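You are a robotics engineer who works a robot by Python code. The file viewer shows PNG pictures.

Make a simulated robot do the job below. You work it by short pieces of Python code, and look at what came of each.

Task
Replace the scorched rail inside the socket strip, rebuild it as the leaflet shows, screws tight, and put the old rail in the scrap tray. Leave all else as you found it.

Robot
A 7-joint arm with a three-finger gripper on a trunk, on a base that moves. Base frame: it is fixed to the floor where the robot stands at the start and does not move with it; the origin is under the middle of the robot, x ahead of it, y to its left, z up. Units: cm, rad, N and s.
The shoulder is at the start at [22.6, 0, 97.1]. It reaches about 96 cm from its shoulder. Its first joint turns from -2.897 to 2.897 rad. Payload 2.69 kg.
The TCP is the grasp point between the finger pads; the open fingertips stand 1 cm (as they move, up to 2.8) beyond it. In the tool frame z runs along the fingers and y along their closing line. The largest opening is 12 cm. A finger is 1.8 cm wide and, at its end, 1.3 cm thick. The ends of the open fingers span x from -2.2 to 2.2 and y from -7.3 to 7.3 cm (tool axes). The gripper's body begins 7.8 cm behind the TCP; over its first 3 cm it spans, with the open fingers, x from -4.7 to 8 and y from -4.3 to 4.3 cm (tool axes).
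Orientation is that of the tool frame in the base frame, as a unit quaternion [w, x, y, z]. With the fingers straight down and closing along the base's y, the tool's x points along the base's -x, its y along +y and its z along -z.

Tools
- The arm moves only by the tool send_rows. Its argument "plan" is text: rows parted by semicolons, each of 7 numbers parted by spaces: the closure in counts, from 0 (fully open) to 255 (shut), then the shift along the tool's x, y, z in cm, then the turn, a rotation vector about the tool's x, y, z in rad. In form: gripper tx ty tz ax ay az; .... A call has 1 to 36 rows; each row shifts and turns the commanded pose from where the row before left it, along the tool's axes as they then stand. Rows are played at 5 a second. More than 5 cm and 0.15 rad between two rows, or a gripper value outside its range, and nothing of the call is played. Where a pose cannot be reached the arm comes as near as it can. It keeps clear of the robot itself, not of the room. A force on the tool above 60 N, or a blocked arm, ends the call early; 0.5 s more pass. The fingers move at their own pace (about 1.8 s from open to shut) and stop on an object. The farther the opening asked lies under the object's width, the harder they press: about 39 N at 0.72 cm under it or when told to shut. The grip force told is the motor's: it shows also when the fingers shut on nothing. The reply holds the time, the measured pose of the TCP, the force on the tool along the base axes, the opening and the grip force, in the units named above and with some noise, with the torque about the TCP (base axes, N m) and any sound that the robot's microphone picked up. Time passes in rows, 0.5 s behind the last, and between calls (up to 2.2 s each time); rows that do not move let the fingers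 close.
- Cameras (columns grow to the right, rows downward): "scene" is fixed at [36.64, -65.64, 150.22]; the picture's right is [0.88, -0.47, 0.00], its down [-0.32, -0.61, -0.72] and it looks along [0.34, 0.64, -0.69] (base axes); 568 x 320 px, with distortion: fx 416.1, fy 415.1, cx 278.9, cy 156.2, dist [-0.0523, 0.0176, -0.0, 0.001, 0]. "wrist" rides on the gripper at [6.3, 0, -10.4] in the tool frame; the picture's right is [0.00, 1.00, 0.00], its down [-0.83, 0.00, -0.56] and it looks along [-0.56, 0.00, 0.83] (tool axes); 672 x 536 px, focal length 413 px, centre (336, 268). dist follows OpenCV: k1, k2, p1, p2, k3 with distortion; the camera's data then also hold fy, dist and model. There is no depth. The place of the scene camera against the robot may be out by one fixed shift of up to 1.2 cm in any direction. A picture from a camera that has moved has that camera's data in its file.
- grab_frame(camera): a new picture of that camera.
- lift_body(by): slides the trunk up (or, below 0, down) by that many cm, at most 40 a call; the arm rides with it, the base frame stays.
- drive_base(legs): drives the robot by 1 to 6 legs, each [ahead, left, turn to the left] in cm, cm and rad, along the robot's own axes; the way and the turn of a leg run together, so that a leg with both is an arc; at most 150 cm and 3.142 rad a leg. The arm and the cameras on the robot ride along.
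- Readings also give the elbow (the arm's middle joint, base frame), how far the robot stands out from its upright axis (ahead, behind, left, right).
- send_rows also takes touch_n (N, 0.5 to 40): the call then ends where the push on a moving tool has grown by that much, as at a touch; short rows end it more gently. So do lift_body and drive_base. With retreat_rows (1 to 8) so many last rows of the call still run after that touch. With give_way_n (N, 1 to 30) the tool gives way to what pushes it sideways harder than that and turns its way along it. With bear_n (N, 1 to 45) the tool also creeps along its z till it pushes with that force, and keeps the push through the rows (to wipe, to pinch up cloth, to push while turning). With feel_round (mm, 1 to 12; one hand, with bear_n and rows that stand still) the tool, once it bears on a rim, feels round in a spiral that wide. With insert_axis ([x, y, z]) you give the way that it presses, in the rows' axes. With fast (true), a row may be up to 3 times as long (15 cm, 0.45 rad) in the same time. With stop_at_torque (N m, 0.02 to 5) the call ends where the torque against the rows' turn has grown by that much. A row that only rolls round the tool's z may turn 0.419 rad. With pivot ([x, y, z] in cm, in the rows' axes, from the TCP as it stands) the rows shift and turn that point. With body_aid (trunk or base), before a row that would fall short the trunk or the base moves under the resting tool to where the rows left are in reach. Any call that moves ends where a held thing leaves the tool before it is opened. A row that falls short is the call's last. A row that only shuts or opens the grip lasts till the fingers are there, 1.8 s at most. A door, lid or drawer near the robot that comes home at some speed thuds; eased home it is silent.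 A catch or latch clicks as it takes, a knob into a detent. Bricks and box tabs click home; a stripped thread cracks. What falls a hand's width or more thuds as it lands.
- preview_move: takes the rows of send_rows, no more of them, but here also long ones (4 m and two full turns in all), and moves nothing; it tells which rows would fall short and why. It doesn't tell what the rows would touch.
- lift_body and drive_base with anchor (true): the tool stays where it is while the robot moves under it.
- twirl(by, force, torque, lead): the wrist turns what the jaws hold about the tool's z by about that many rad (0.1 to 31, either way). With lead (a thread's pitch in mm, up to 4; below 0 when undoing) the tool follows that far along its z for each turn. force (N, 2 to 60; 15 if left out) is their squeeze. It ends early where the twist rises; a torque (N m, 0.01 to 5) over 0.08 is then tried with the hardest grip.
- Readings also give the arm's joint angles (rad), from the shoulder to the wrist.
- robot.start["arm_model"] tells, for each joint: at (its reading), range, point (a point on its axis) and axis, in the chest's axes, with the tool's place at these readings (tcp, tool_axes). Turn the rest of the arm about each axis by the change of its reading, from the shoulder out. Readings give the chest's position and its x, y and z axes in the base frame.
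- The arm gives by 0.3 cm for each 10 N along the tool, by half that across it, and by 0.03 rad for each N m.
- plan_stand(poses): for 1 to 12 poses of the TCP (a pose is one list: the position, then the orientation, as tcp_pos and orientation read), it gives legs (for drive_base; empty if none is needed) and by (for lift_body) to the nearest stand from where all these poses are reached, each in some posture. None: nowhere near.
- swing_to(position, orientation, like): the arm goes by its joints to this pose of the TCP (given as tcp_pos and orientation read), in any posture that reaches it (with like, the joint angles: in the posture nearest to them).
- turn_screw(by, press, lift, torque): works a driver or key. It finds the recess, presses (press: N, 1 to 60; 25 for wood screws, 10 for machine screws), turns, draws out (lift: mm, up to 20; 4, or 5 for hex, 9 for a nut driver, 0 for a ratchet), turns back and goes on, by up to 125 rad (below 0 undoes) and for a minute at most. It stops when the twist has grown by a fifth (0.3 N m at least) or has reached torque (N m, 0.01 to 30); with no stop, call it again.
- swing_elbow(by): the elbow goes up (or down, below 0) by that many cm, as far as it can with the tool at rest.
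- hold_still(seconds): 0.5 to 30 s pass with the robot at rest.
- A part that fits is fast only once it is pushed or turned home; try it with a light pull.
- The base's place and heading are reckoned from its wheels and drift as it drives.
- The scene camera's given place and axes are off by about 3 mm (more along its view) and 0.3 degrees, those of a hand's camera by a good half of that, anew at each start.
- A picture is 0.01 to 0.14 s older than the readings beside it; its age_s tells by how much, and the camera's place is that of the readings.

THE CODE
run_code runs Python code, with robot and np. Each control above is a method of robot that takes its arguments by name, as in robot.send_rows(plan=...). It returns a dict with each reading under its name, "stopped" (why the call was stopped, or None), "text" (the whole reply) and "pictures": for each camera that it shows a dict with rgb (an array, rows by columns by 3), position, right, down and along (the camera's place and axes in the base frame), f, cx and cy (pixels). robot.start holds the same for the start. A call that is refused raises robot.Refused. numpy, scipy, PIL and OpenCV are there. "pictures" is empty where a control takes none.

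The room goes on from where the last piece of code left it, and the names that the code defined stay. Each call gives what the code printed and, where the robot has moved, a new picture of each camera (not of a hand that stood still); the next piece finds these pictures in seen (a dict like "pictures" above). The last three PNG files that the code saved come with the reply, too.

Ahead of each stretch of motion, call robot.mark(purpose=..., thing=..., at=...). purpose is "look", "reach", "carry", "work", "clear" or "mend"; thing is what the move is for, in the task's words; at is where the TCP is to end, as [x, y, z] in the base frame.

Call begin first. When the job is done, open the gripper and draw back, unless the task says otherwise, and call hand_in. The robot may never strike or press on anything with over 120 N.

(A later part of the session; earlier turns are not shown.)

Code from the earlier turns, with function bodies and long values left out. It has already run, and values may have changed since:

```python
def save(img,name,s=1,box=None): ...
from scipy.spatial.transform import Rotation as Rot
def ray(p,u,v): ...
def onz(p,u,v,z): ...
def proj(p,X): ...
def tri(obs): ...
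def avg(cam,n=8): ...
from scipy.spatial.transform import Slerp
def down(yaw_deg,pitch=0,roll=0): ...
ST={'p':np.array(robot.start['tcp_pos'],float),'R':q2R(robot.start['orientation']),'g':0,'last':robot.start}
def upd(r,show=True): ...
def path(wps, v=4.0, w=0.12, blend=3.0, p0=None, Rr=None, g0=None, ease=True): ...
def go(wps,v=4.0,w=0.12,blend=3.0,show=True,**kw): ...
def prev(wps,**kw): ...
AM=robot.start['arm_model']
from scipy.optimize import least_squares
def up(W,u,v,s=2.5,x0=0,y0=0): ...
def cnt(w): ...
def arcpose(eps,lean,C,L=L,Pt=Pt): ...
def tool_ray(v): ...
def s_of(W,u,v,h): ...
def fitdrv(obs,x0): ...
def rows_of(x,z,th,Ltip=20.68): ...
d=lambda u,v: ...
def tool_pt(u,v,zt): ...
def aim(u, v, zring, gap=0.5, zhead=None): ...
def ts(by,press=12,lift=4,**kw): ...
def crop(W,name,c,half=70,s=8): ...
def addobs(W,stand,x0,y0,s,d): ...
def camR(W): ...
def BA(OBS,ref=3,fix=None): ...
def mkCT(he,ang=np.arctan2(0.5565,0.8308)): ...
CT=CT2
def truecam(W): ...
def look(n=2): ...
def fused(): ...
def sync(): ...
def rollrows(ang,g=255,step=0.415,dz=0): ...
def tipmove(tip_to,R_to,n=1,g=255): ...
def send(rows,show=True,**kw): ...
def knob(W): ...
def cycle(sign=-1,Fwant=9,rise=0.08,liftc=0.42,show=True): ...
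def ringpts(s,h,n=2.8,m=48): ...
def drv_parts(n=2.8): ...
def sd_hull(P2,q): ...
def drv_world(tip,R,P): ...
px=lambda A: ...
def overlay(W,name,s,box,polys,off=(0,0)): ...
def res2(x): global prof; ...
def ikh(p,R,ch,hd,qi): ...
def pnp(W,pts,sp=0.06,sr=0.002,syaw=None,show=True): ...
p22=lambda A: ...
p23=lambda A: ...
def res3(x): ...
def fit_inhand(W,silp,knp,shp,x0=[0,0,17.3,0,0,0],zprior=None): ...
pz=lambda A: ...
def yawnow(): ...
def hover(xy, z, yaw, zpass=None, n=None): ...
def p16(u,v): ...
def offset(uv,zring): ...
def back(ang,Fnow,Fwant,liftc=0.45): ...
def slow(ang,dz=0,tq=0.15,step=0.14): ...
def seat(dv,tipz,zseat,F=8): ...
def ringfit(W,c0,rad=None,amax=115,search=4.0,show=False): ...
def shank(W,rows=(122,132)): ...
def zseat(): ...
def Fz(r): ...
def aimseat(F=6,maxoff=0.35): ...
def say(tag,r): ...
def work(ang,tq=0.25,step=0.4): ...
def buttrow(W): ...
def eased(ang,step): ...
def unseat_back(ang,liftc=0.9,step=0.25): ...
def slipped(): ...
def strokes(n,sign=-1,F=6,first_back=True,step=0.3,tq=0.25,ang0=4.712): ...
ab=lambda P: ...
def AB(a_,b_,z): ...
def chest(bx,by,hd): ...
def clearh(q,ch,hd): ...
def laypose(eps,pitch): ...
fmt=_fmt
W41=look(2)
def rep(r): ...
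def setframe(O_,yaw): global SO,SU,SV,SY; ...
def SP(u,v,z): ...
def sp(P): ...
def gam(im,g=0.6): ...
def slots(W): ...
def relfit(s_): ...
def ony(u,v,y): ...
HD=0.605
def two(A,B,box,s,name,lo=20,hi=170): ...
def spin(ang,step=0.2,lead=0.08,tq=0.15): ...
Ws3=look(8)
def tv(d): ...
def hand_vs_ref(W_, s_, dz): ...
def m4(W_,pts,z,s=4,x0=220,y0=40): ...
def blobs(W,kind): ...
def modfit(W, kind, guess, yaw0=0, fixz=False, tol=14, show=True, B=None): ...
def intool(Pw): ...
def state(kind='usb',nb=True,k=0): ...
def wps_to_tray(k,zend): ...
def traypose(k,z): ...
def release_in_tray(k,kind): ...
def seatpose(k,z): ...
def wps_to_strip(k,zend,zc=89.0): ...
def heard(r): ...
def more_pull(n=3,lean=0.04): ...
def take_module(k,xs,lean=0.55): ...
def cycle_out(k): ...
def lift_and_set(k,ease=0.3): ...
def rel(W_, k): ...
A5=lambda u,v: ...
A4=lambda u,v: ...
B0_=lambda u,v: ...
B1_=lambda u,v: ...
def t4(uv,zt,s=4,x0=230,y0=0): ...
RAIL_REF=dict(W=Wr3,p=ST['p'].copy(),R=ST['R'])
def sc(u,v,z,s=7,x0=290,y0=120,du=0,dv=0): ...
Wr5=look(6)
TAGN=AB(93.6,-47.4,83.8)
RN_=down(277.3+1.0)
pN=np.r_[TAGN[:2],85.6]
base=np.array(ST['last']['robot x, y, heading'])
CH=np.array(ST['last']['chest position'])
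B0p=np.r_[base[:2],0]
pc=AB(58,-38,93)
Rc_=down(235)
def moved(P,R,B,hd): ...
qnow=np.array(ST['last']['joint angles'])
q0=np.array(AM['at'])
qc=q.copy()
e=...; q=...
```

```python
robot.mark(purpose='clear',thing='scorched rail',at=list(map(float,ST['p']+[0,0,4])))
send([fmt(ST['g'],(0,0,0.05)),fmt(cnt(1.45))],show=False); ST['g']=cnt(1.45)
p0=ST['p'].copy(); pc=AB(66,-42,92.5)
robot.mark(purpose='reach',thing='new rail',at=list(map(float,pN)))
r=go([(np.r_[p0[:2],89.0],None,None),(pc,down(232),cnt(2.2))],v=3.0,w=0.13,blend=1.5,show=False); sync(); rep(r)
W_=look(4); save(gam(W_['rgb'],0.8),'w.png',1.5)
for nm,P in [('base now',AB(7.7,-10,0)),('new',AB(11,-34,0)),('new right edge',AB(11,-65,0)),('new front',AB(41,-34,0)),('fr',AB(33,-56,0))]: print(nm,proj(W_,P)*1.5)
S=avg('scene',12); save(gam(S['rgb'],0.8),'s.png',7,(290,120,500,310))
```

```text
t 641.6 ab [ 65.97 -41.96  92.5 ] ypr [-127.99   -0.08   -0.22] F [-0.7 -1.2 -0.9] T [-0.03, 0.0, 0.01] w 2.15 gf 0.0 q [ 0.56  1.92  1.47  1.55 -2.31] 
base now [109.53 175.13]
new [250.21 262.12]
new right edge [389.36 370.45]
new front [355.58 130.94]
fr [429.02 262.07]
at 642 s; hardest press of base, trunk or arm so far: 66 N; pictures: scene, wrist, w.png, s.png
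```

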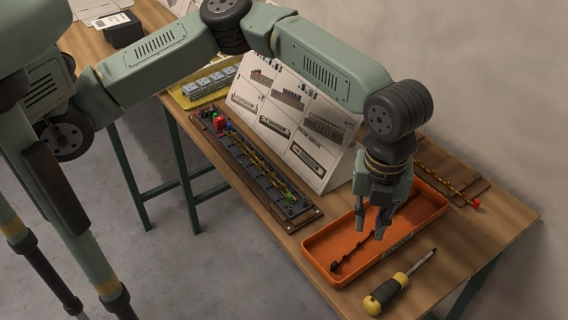

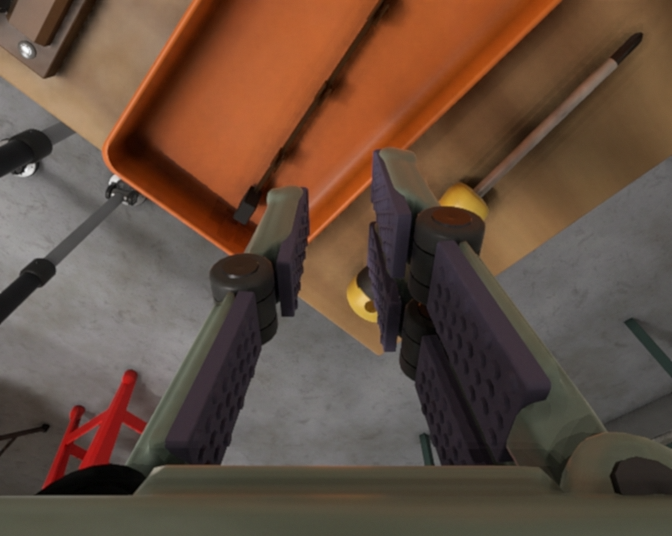

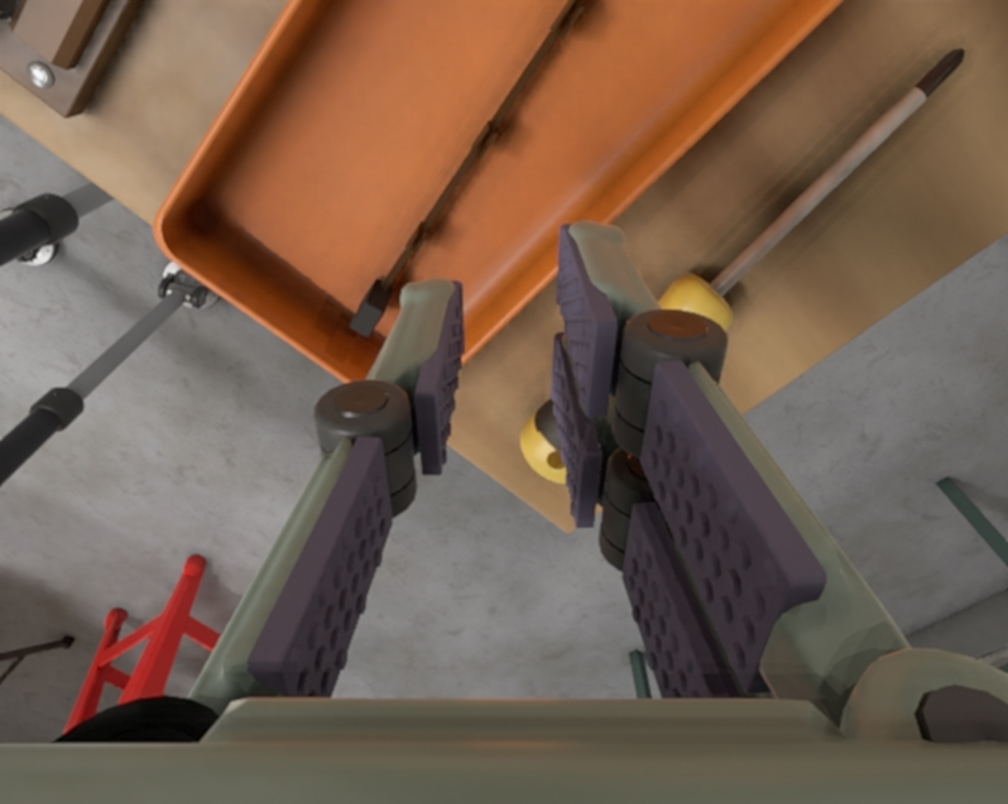

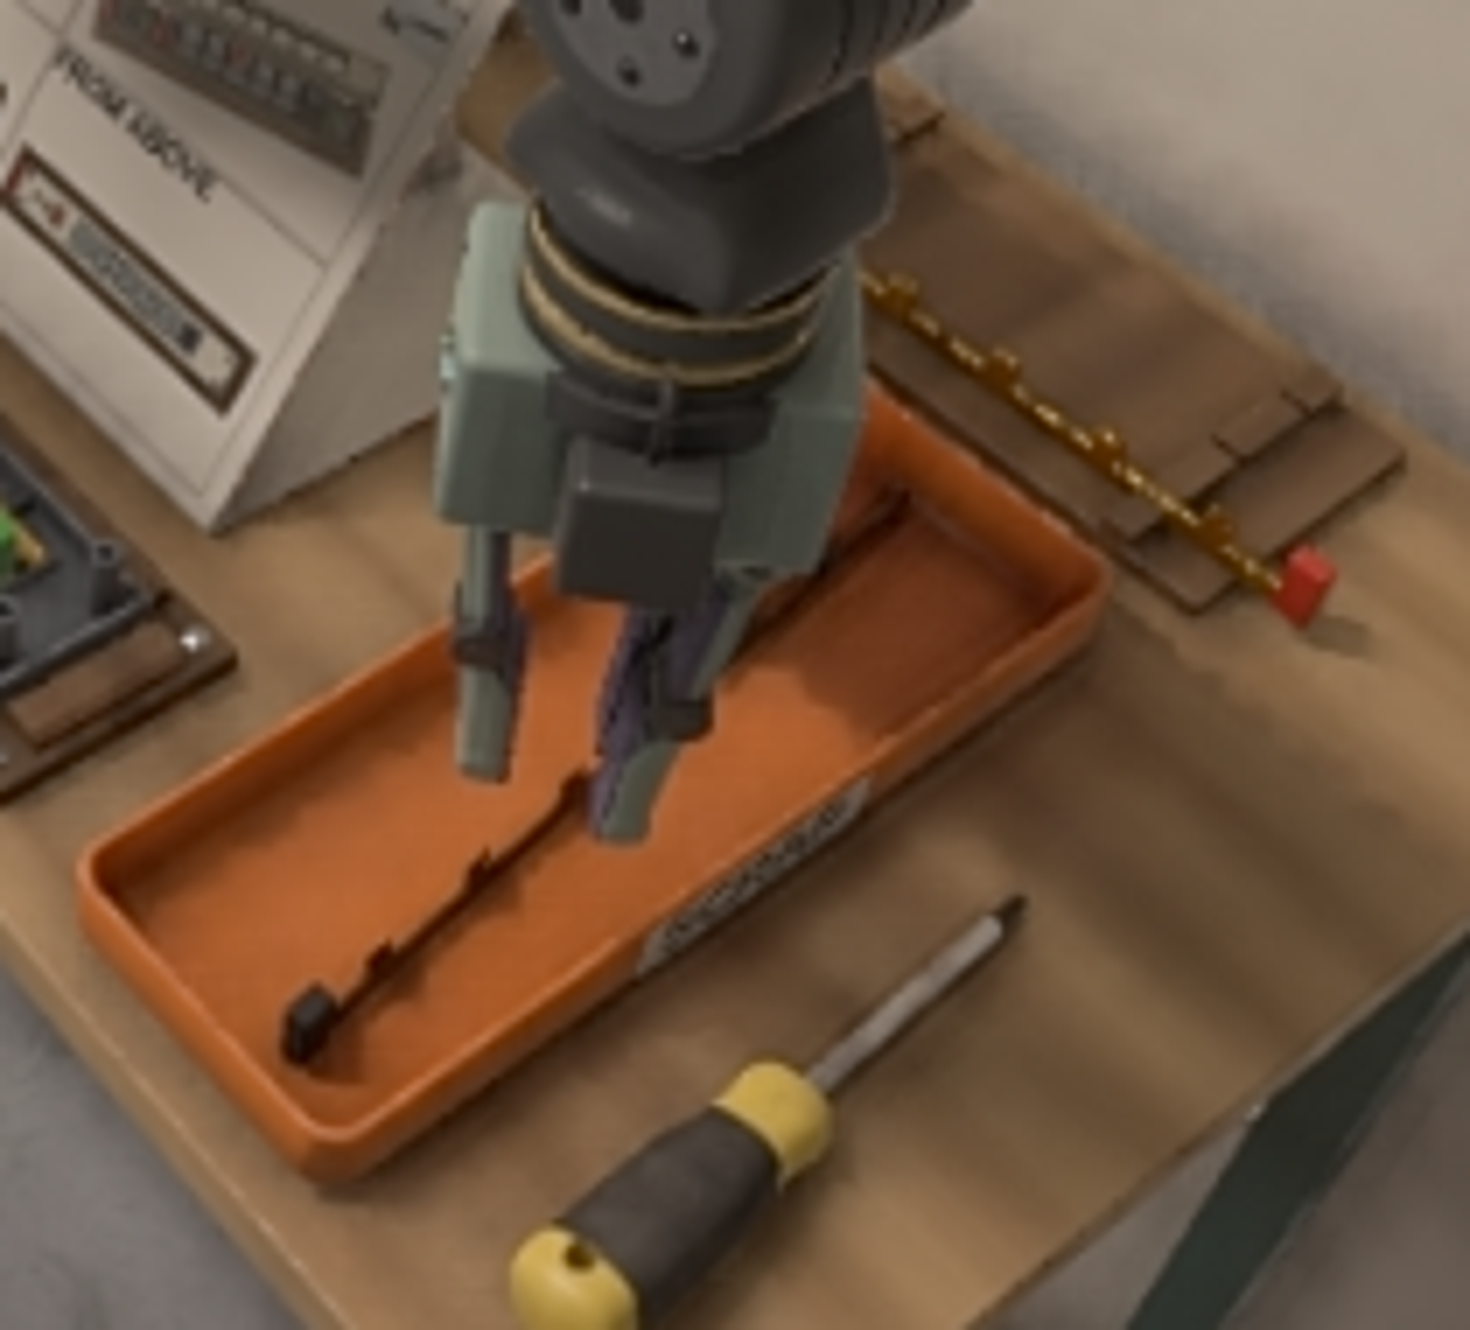

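```python
print('ladder foot',ab(onz(*up(W_,195,560,1.5),0)),'green leg',ab(onz(*up(W_,637,655,1.5),0)),ab(onz(*up(W_,945,482,1.5),0)))
for nm,Wx in (('Wr5',Wr5),('W41',W41),('Ws',Ws3)):
    print(nm,[np.round(proj(Wx,AB(a_,b_,0))) for a_,b_ in [(-15,-50),(11,-65),(33,-56)]])
HOME_BASE=np.array(ST['last']['robot x, y, heading']); print(HOME_BASE)
B=AB(11,-34,0); d_=Rot.from_euler('z',-HOME_BASE[2]).apply(B-np.r_[HOME_BASE[:2],0]); print(d_)
```

```text
ladder foot [-63.94 -65.44   0.  ] green leg [ -11.92 -170.65    0.  ] [  74.67 -168.51    0.  ]
Wr5 [array([320., 313.]), array([388., 249.]), array([374., 168.])]
W41 [array([ 350., -983.]), array([ 225., -462.]), array([ 303., -203.])]
Ws [array([737., -13.]), array([ 672., -160.]), array([ 527., -128.])]
[ 8.88 -8.91  0.6 ]
[ -8.09 -22.87   0.  ]
at 642 s; hardest press of base, trunk or arm so far: 66 N; pictures: none, as the robot has not moved
```

```python
robot.mark(purpose='reach',thing='new rail',at=list(map(float,pN)))
r=robot.drive_base(legs=[[float(d_[0]),float(d_[1]),0.0]],anchor=True); upd(r,False); sync(); rep(r); print(r['text'])
base=np.array(r['robot x, y, heading']); HD=base[2]; CH=np.array(r['chest position']); q=np.array(r['joint angles'])
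wps=[(AB(86,-47,91.5),down(266),cnt(2.2)),(pN+[0,0,3.2],RN_,cnt(2.2))]
for pp,RR,_ in path(wps,4,0.13,2.5):
    q,e=ikh(pp,RR,CH,HD,q); print(np.round(ab(pp),1),np.round(q,2),e,np.round(clearh(q,CH,HD),1))
prev(wps,v=4,w=0.13,blend=2.5)
```

```text
t 647.1 ab [ 65.94 -42.31  92.54] ypr [-128.01   -0.03   -0.14] F [ 0.3  0.1 -0.1] T [-0.01, 0.0, -0.01] w 2.15 gf 0.0 q [-0.17  1.94  2.13  1.5  -2.26] 
time_s: 647.1
tcp_pos: [70.69, -33.59, 92.58]
orientation: [-0.001, 0.899, 0.437, -0.001]
wrist_force: [0.3, 0.1, -0.1]
torque: [-0.01, 0.0, -0.01]
gripper_width: 2.15
grip_force: 0.0
joint angles: [-0.173, 1.937, 1.421, 2.126, 1.18, 1.501, -2.264]
elbow: [59.87, 1.01, 117.2]
trunk travel left (down, up): [-61.6, -0.2]
robot x, y, heading: [14.92, -33.14, 0.609]
stands out: [63.5, 30.6, 30.6, 37.0]
chest position: [25.51, -25.95, 103.98]
chest axes: [[0.8202, 0.5721, 0.0], [-0.5721, 0.8202, 0.0002], [0.0001, -0.0002, 1.0]]
hardest press of base, trunk or arm so far: 66 N
stops so far: 1
[ 67.8 -42.7  92.4] [-0.14  1.86  1.41  2.06  1.24  1.57 -2.3 ] 0.0 [25.2 21.4 20.1]
[ 71.4 -43.6  92.3] [-0.09  1.86  1.46  1.94  1.25  1.57 -2.33] 0.0 [24.3 19.4 19.2]
[ 75.1 -44.4  92.1] [-0.03  1.86  1.5   1.81  1.27  1.57 -2.36] 0.0 [23.4 17.4 18.9]
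[ 78.7 -45.3  91.9] [ 0.03  1.85  1.53  1.67  1.28  1.58 -2.39] 0.0 [22.4 15.7 19.3]
[ 82.4 -46.1  91.7] [ 0.1   1.84  1.57  1.52  1.3   1.59 -2.41] 0.0 [21.4 14.2 20. ]
[ 86.  -46.9  91.3] [ 0.18  1.83  1.6   1.35  1.31  1.59 -2.42] 0.0 [20.4 13.  20.8]
[ 89.5 -47.2  90.2] [ 0.26  1.8   1.64  1.18  1.33  1.6  -2.42] 0.0 [19.4 11.8 21.6]
[ 92.4 -47.3  89.2] [ 0.33  1.78  1.66  1.02  1.35  1.6  -2.41] 0.0 [18.3 11.1 22.6]
[ 93.6 -47.4  88.8] [ 0.36  1.76  1.68  0.94  1.35  1.6  -2.4 ] 0.0 [17.7 11.  23.1]
9 rows
every row is in reach
at 647 s; hardest press of base, trunk or arm so far: 66 N; pictures: scene, wrist
```

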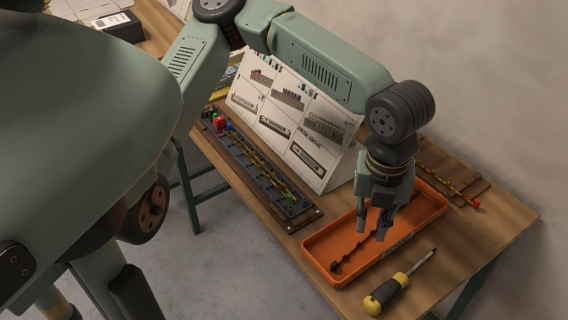

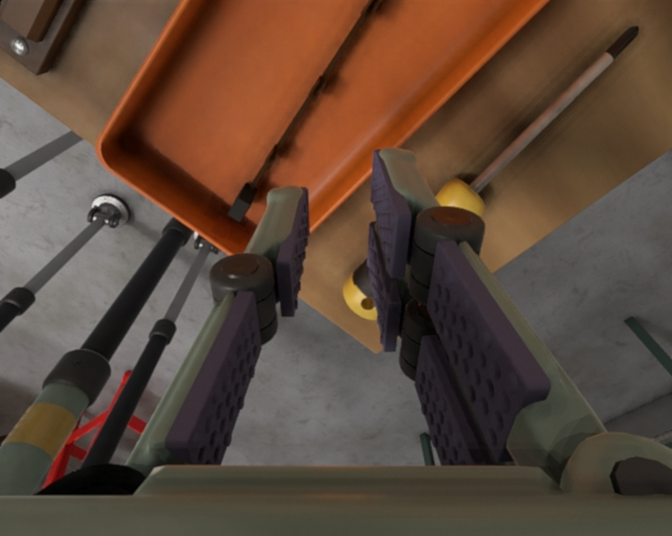

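```python
r=go(wps,v=4,w=0.13,blend=2.5,show=False); sync(); rep(r)
Wn0=look(10); S=avg('scene',12)
save(gam(Wn0['rgb'],0.65),'a.png',4,(230,0,450,300)); save(gam(S['rgb'],0.8),'s.png',6,(340,80,530,240))
print(proj(Wn0,TAGN))
```

```text
t 649.4 ab [ 93.57 -47.5   89.05] ypr [-81.5   -0.03  -0.32] F [ 0.4 -0.1  0.6] T [-0.01, -0.02, -0.01] w 2.15 gf 0.0 q [ 0.37  1.78  0.94  1.59 -2.4 ] 
[336.81 178.95]
at 649 s; hardest press of base, trunk or arm so far: 66 N; pictures: scene, wrist, a.png, s.png
```

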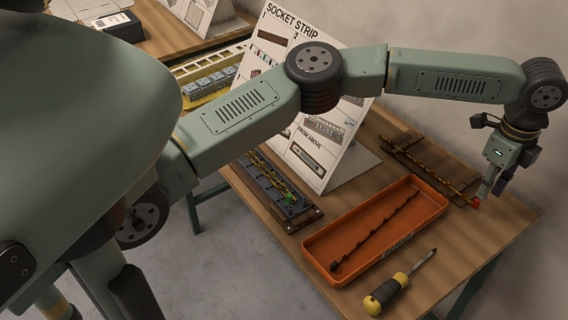

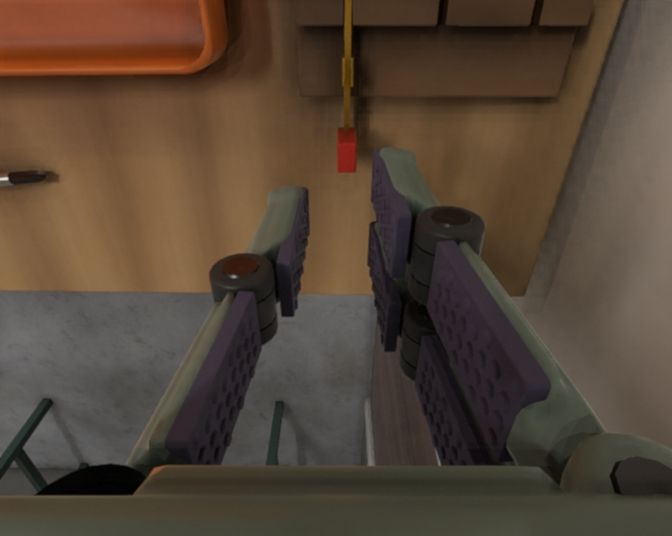

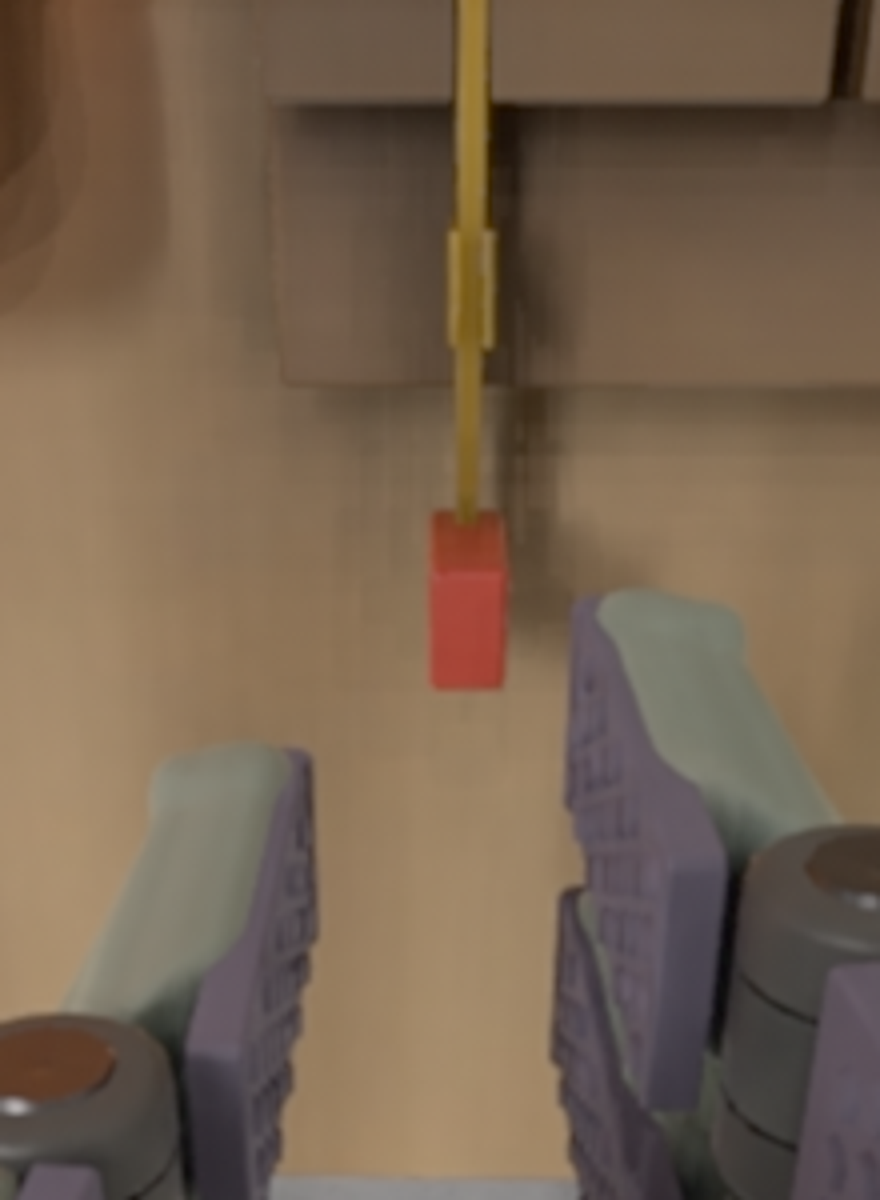

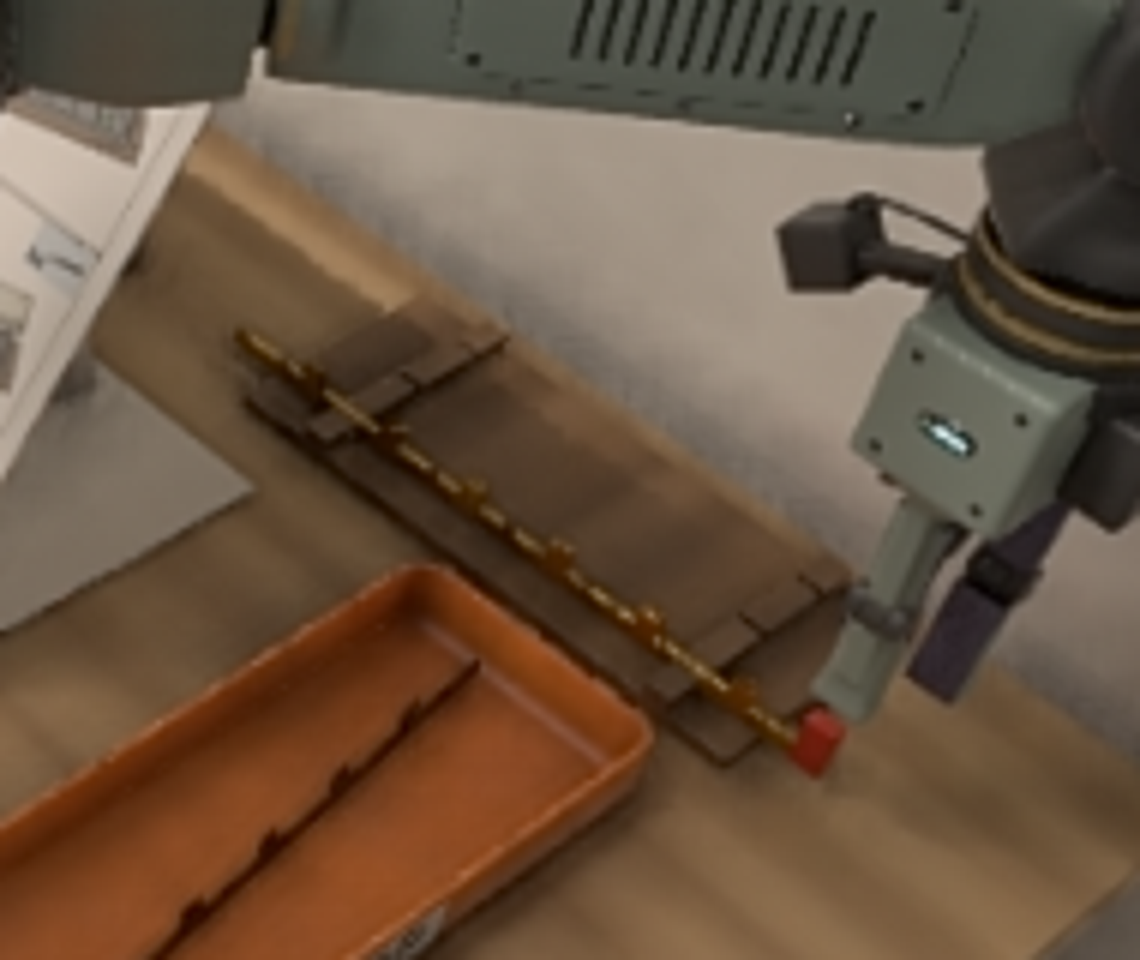

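```python
def edge1d(p,lo=None):
    # sub-pixel place of the steepest change in a profile
    d=np.abs(np.diff(p)); i=int(np.argmax(d)); a,b=max(i-2,0),min(i+3,len(d)); w=d[a:b]-0.15*d[i]; w[w<0]=0
    return (w@np.arange(a,b))/w.sum()+0.5
def redness(W): im=W['rgb']; return (im[:,:,0]-1.0*im[:,:,1])/(im[:,:,0]+im[:,:,1]+10)
def tagfit(W,uc,vfront,vrear):
    Rd=redness(W); uc=int(round(uc))
    vr=int(vrear)-5+edge1d(Rd[int(vrear)-5:int(vrear)+6,uc-4:uc+5].mean(1))
    rows=slice(int(vrear)-16,int(vrear)-4); pr=Rd[rows].mean(0)
    ul=uc-18+edge1d(pr[uc-18:uc-3]); ur=uc+3+edge1d(pr[uc+3:uc+19])
    return ul,ur,vr
def railline(W,u0,rows,half=9):
    im=W['rgb']; y=(im[:,:,0]+im[:,:,1])/2-im[:,:,2]; s=y/(im.mean(2)+8); out=[]
    for v in rows:
        uc=int(round(u0(v))); p=s[v-2:v+3,uc-half:uc+half+1].mean(0); p=p-np.percentile(p,30); p[p<0.35*p.max()]=0
        out.append((uc-half+p@np.arange(len(p))/p.sum(),v))
    return np.array(out)
ul,ur,vr=tagfit(Wn0,346.5,142,171.5); print(ul,ur,vr)
for z in (83.4,83.8,84.2):
    zt_=ST['p'][2]-z; print(z,np.round(t4((468,570),zt_),2),np.round(tool_pt(346.5,vr,zt_),2),np.round(tool_pt(ur,vr-10,zt_)[1]-tool_pt(ul,vr-10,zt_)[1],3))
L_=railline(Wn0,lambda v:347.5-v*0.01,[4,12,20,32,40,50,95,105,115,122]); Lt=np.array([tool_pt(u,v,ST['p'][2]-82.3) for u,v in L_]); k_=np.polyfit(Lt[:,0],Lt[:,1],1); print(np.round(Lt[:,:2].T,3),k_,np.degrees(k_[0]))
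```

```text
336.97054820473426 356.0560832182526 171.87252522311493
83.4 [1.54 0.39 5.65] [0.34 0.41 5.65] 0.762
83.8 [1.66 0.38 5.25] [0.49 0.39 5.25] 0.743
84.2 [1.79 0.37 4.85] [0.64 0.38 4.85] 0.724
[[6.04 5.8  5.56 5.19 4.93 4.61 3.05 2.68 2.29 2.02]
 [0.39 0.4  0.4  0.45 0.43 0.42 0.41 0.4  0.4  0.4 ]] [0.  0.4] 0.07100179560242112
at 649 s; hardest press of base, trunk or arm so far: 66 N; pictures: none, as the robot has not moved
```

```python
g=cnt(1.6)
r=send([fmt(g,(0.6,0.2,0.9)),fmt(g,(0.34,0.11,0.8)),fmt(g,(0,0,0.6))],touch_n=4); ST['g']=g
Wn1=look(10)
save(gam(Wn1['rgb'],0.65),'a.png',4,(230,0,450,300))
```

```text
t 650.8 ab [ 93.95 -46.48  86.81] ypr [-81.59   0.35   0.  ] F [ 0.2 -0.1  0.4] T [-0.04, -0.03, 0.0] w 1.6 gf 0.0 q [ 0.35  1.76  0.96  1.56 -2.4 ]
at 651 s; hardest press of base, trunk or arm so far: 66 N; pictures: scene, wrist, a.png
```

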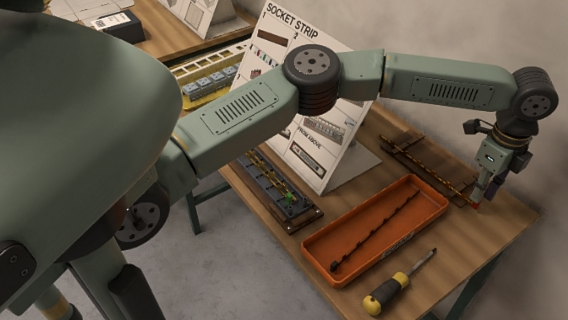

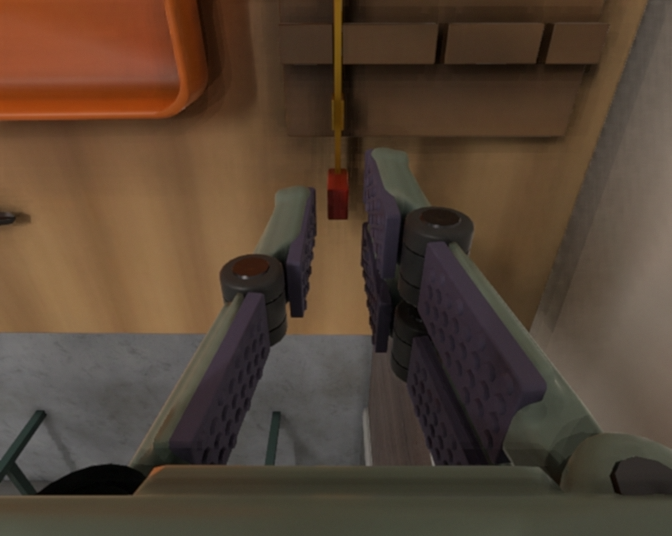

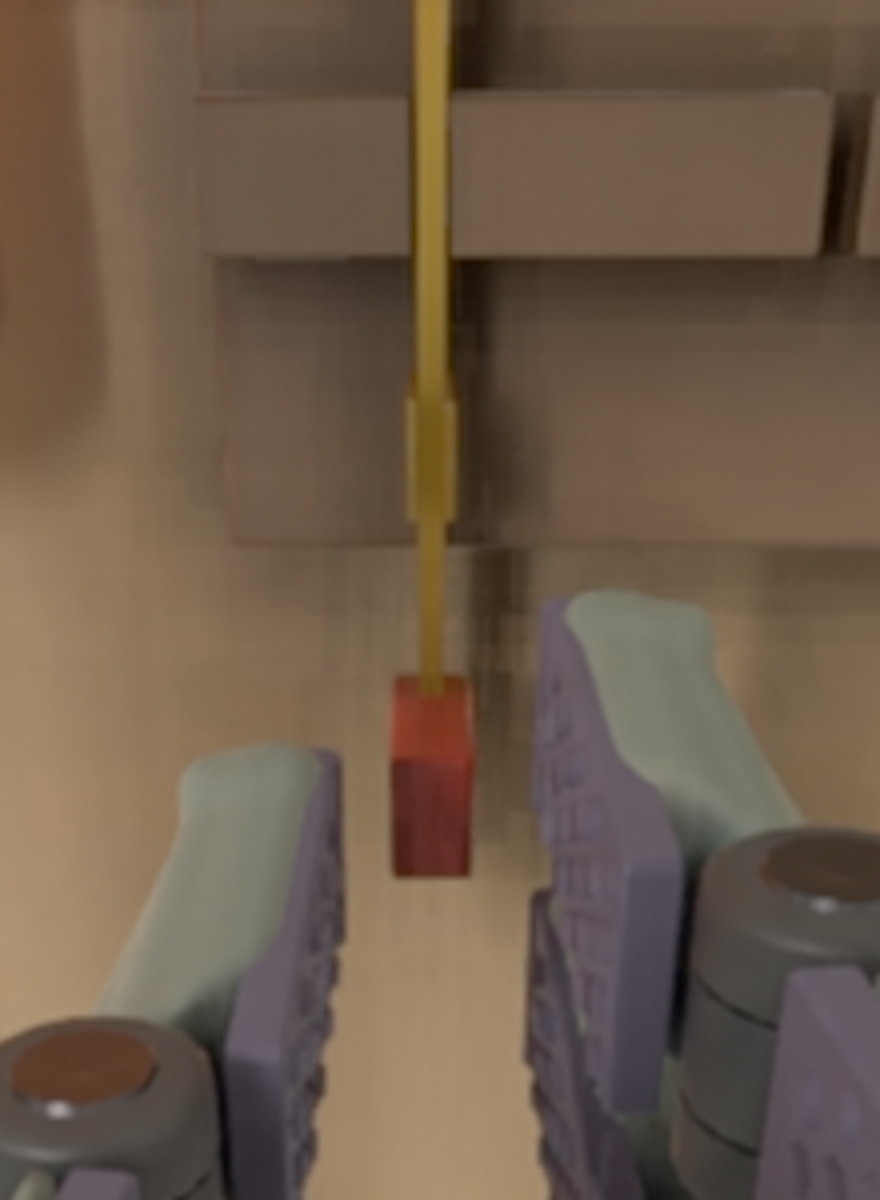

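```python
ul1,ur1,vr1=tagfit(Wn1,337.5,189,218.5); print(ul1,ur1,vr1)
Xr,e=tri([(Wn0,(ul+ur)/2,vr),(Wn1,(ul1+ur1)/2,vr1)]); print(ab(Xr),e,intool(Xr))
Xf,e=tri([up(Wn0,468,570,4,230,0),up(Wn1,432,758,4,230,0)]); print(ab(Xf),e,intool(Xf))
Xb,e=tri([up(Wn0,468,512,4,230,0),up(Wn1,432,677,4,230,0)]); print(ab(Xb),e,intool(Xb))
Xc,e=tri([up(Wn0,472,347,4,230,0),up(Wn1,432,520,4,230,0)]); print('clip',ab(Xc),e,intool(Xc))
for zt_ in (3.0,3.2,3.4,3.6): print(zt_,np.round(t4((432,758),zt_),2),np.round(tool_pt(337.5,vr1,zt_),2),np.round(tool_pt(ur1,vr1-10,zt_)[1]-tool_pt(ul1,vr1-10,zt_)[1],3))
L_=railline(Wn1,lambda v:337.7,[4,12,20,70,80,90,140,150,160]); Lt=np.array([tool_pt(u,v,4.8) for u,v in L_]); k_=np.polyfit(Lt[:,0],Lt[:,1],1); print(k_,np.degrees(k_[0]))
# blue tag for comparison
print(np.round(t4((178,737),4.36),2),np.round(t4((178,857),4.36),2))
```

```text
327.8007915236221 347.04602857749717 218.6298159680887
[ 94.02 -47.69  82.24] [0.0, 0.0] [-1.24  0.05  4.56]
[ 93.98 -46.35  82.42] [0.01, 0.01] [0.1  0.04 4.39]
[ 94.   -46.37  80.17] [0.01, 0.01] [0.07 0.06 6.64]
clip [ 93.95 -44.39  81.42] [0.01, 0.01] [2.05 0.05 5.4 ]
3.0 [0.72 0.04 3.  ] [-0.42  0.03  3.  ] 0.686
3.2 [0.63 0.04 3.2 ] [-0.52  0.03  3.2 ] 0.696
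3.4 [0.55 0.04 3.4 ] [-0.62  0.04  3.4 ] 0.706
3.6 [0.47 0.04 3.6 ] [-0.72  0.04  3.6 ] 0.716
[0.   0.04] 0.10182951817034963
[ 0.35 -2.36  4.36] [-0.9  -2.47  4.36]
at 651 s; hardest press of base, trunk or arm so far: 66 N; pictures: none, as the robot has not moved
```

```python
def onx(u,v,x):
    o,d=ray(CT,u,v); return o+d*(x-o[0])/d[0]
im=Wr5['rgb']; gcol=im[:,337:343].mean((1,2))
print(np.round(gcol[186:250]))
def tmpl(zt0,zclip):
    a_=tool_pt(339.5,245.0,zt0); b_=tool_pt(339.5,214.3,zt0); c_=onx(339.5,190.0,b_[0]); d_=tool_pt(342,115.4,zt0+zclip); e_=tool_pt(342,148.4,zt0+zclip)
    return np.array([a_,b_,c_,d_,e_])
for zt0 in (1.6,1.74,1.9):
  for zc_ in (0.8,1.1):
    T_=tmpl(zt0,zc_)
    out=[]
    for obs in ([218.6,189.0,168.8,99.5,129.6],[171.9,142.0,127.5,57.3,86.3]):
        s=least_squares(lambda x: proj(CT,T_+[x[0],0,x[1]])[:,1]-obs,[0,2]); out+=[np.round(s.x,2),np.round(s.fun,1)]
    print(zt0,zc_,np.round(T_[:,[0,2]].ravel(),2),*out)
```

```text
[ 18.  18.  18.  12.   5.   3.   3.   3.   4.   7.   7.   7.   8.   8.   7.   7.   6.   7.   7.   6.   6.   6.   6.   6.   6.   5.   3.   2.   2.
   3.   3.   3.   3.   4.   4.   4.   5.   5.   6.   7.   8.   9.  10.  10.  11.  12.  14.  15.  17.  18.  20.  22.  26.  30.  32.  33.  34.  34.
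  34.  40.  52.  69.  88. 106.]
1.6 0.8 [-0.7   1.6   0.45  1.6   0.45  3.56  3.33  2.4   2.33  2.4 ] [0.08 1.84] [-0.6  0.2  0.8 -0.2 -0.1] [1.1  3.99] [-1.   0.5  1.  -0.4 -0.1]
1.6 1.1 [-0.7   1.6   0.45  1.6   0.45  3.56  3.26  2.7   2.24  2.7 ] [0.1  1.79] [-0.5  0.2  0.7 -0.3  0. ] [1.16 3.8 ] [-0.8  0.3  0.7 -0.5  0.3]
1.74 0.8 [-0.78  1.74  0.38  1.74  0.38  3.72  3.29  2.54  2.29  2.54] [0.08 1.87] [-0.6  0.2  0.8 -0.2 -0.1] [1.11 4.05] [-1.   0.5  1.  -0.4 -0.1]
1.74 1.1 [-0.78  1.74  0.38  1.74  0.38  3.72  3.22  2.84  2.19  2.84] [0.1  1.82] [-0.5  0.2  0.7 -0.3 -0. ] [1.17 3.86] [-0.8  0.3  0.8 -0.5  0.3]
1.9 0.8 [-0.87  1.9   0.3   1.9   0.3   3.9   3.26  2.7   2.24  2.7 ] [0.08 1.89] [-0.6  0.2  0.8 -0.2 -0.1] [1.12 4.11] [-1.   0.5  1.1 -0.4 -0.1]
1.9 1.1 [-0.87  1.9   0.3   1.9   0.3   3.9   3.18  3.    2.14  3.  ] [0.1  1.84] [-0.5  0.2  0.7 -0.3 -0. ] [1.18 3.92] [-0.8  0.3  0.8 -0.5  0.3]
at 651 s; hardest press of base, trunk or arm so far: 66 N; pictures: none, as the robot has not moved
```

```python
r=send([fmt(g,(-0.10,-0.05,0.8)),fmt(g,(0,0,0.7)),fmt(g,(0,0,0.35))],touch_n=4)
Wn2=look(8)
def inhand(W_,show=True):
    Rd=redness(W_); im=W_['rgb']; col=slice(336,343)
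    pr=Rd[:,col].mean(1); vrear=228+edge1d(pr[228:262])
    lum=im[:,col].mean((1,2))
    if show: print('rear',round(vrear,2),'x at 1.74: %.2f'%tool_pt(339,vrear,1.74)[0])
    return vrear
inhand(Wn2)
save(gam(Wn2['rgb'],0.65),'a.png',4.4,(250,0,410,270))
```

```text
t 652.0 ab [ 93.83 -46.53  85.02] ypr [-81.59   0.31   0.02] F [-0.3 -0.3  0.5] T [0.03, -0.03, -0.03] w 1.6 gf 0.0 q [ 0.34  1.74  0.98  1.53 -2.41] 
rear 240.49 x at 1.74: -0.60
at 652 s; hardest press of base, trunk or arm so far: 66 N; pictures: scene, wrist, a.png
```

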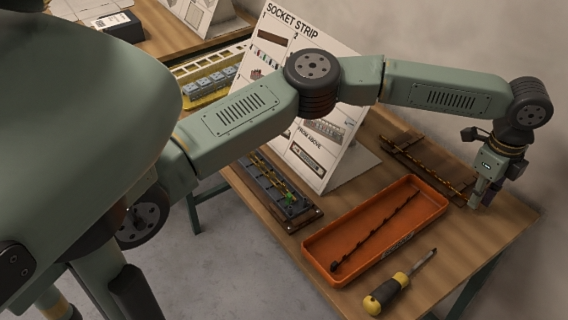

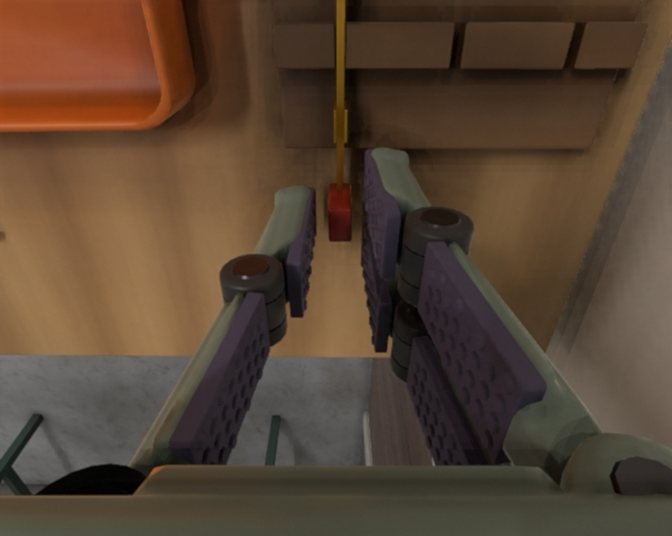

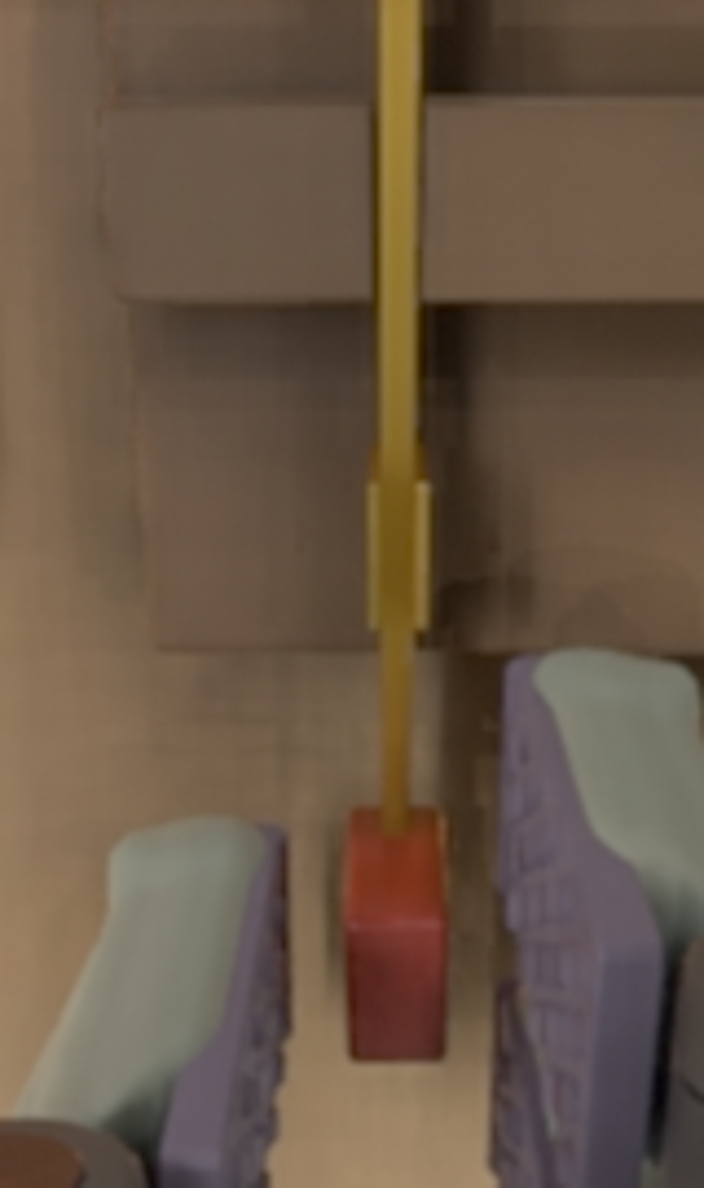

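```python
g=255; ST['g']=g
r=send([fmt(g)]*3)
Wn3=look(10); inhand(Wn3); NEW_GRASP=(ST['p'].copy(),ST['R']); Sn0=avg('scene',12)
robot.mark(purpose='carry',thing='new rail',at=list(map(float,RAIL_REF['p'])))
r=send([fmt(g,(0,0,-0.25)),fmt(g,(0,0,-0.4)),fmt(g,(0,0,-0.6)),fmt(g,(0,0,-0.8)),fmt(g,(0,0,-0.8)),fmt(g),fmt(g)],touch_n=4)
Wn4=look(10); inhand(Wn4); Sn1=avg('scene',12)
two(Wn3,Wn4,(250,0,410,270),4.4,'a.png',0,150)
two(Sn0,Sn1,(365,100,505,220),5,'s.png',0,170)
```

```text
t 653.4 ab [ 93.84 -46.53  85.01] ypr [-81.6    0.31   0.03] F [0.11 0.   0.07] T [-0.02, 0.02, 0.03] w 0.76 gf 38.9 q [ 0.34  1.74  0.98  1.53 -2.41] 
rear 240.12 x at 1.74: -0.59
t 655.3 ab [ 93.8  -46.65  87.79] ypr [-81.54   0.11   0.02] F [-0.44  0.56 -0.58] T [-0.04, 0.01, -0.01] w 0.76 gf 38.8 q [ 0.35  1.77  0.96  1.57 -2.4 ] 
rear 239.96 x at 1.74: -0.58
at 655 s; hardest press of base, trunk or arm so far: 66 N; pictures: scene, wrist, a.png, s.png
```

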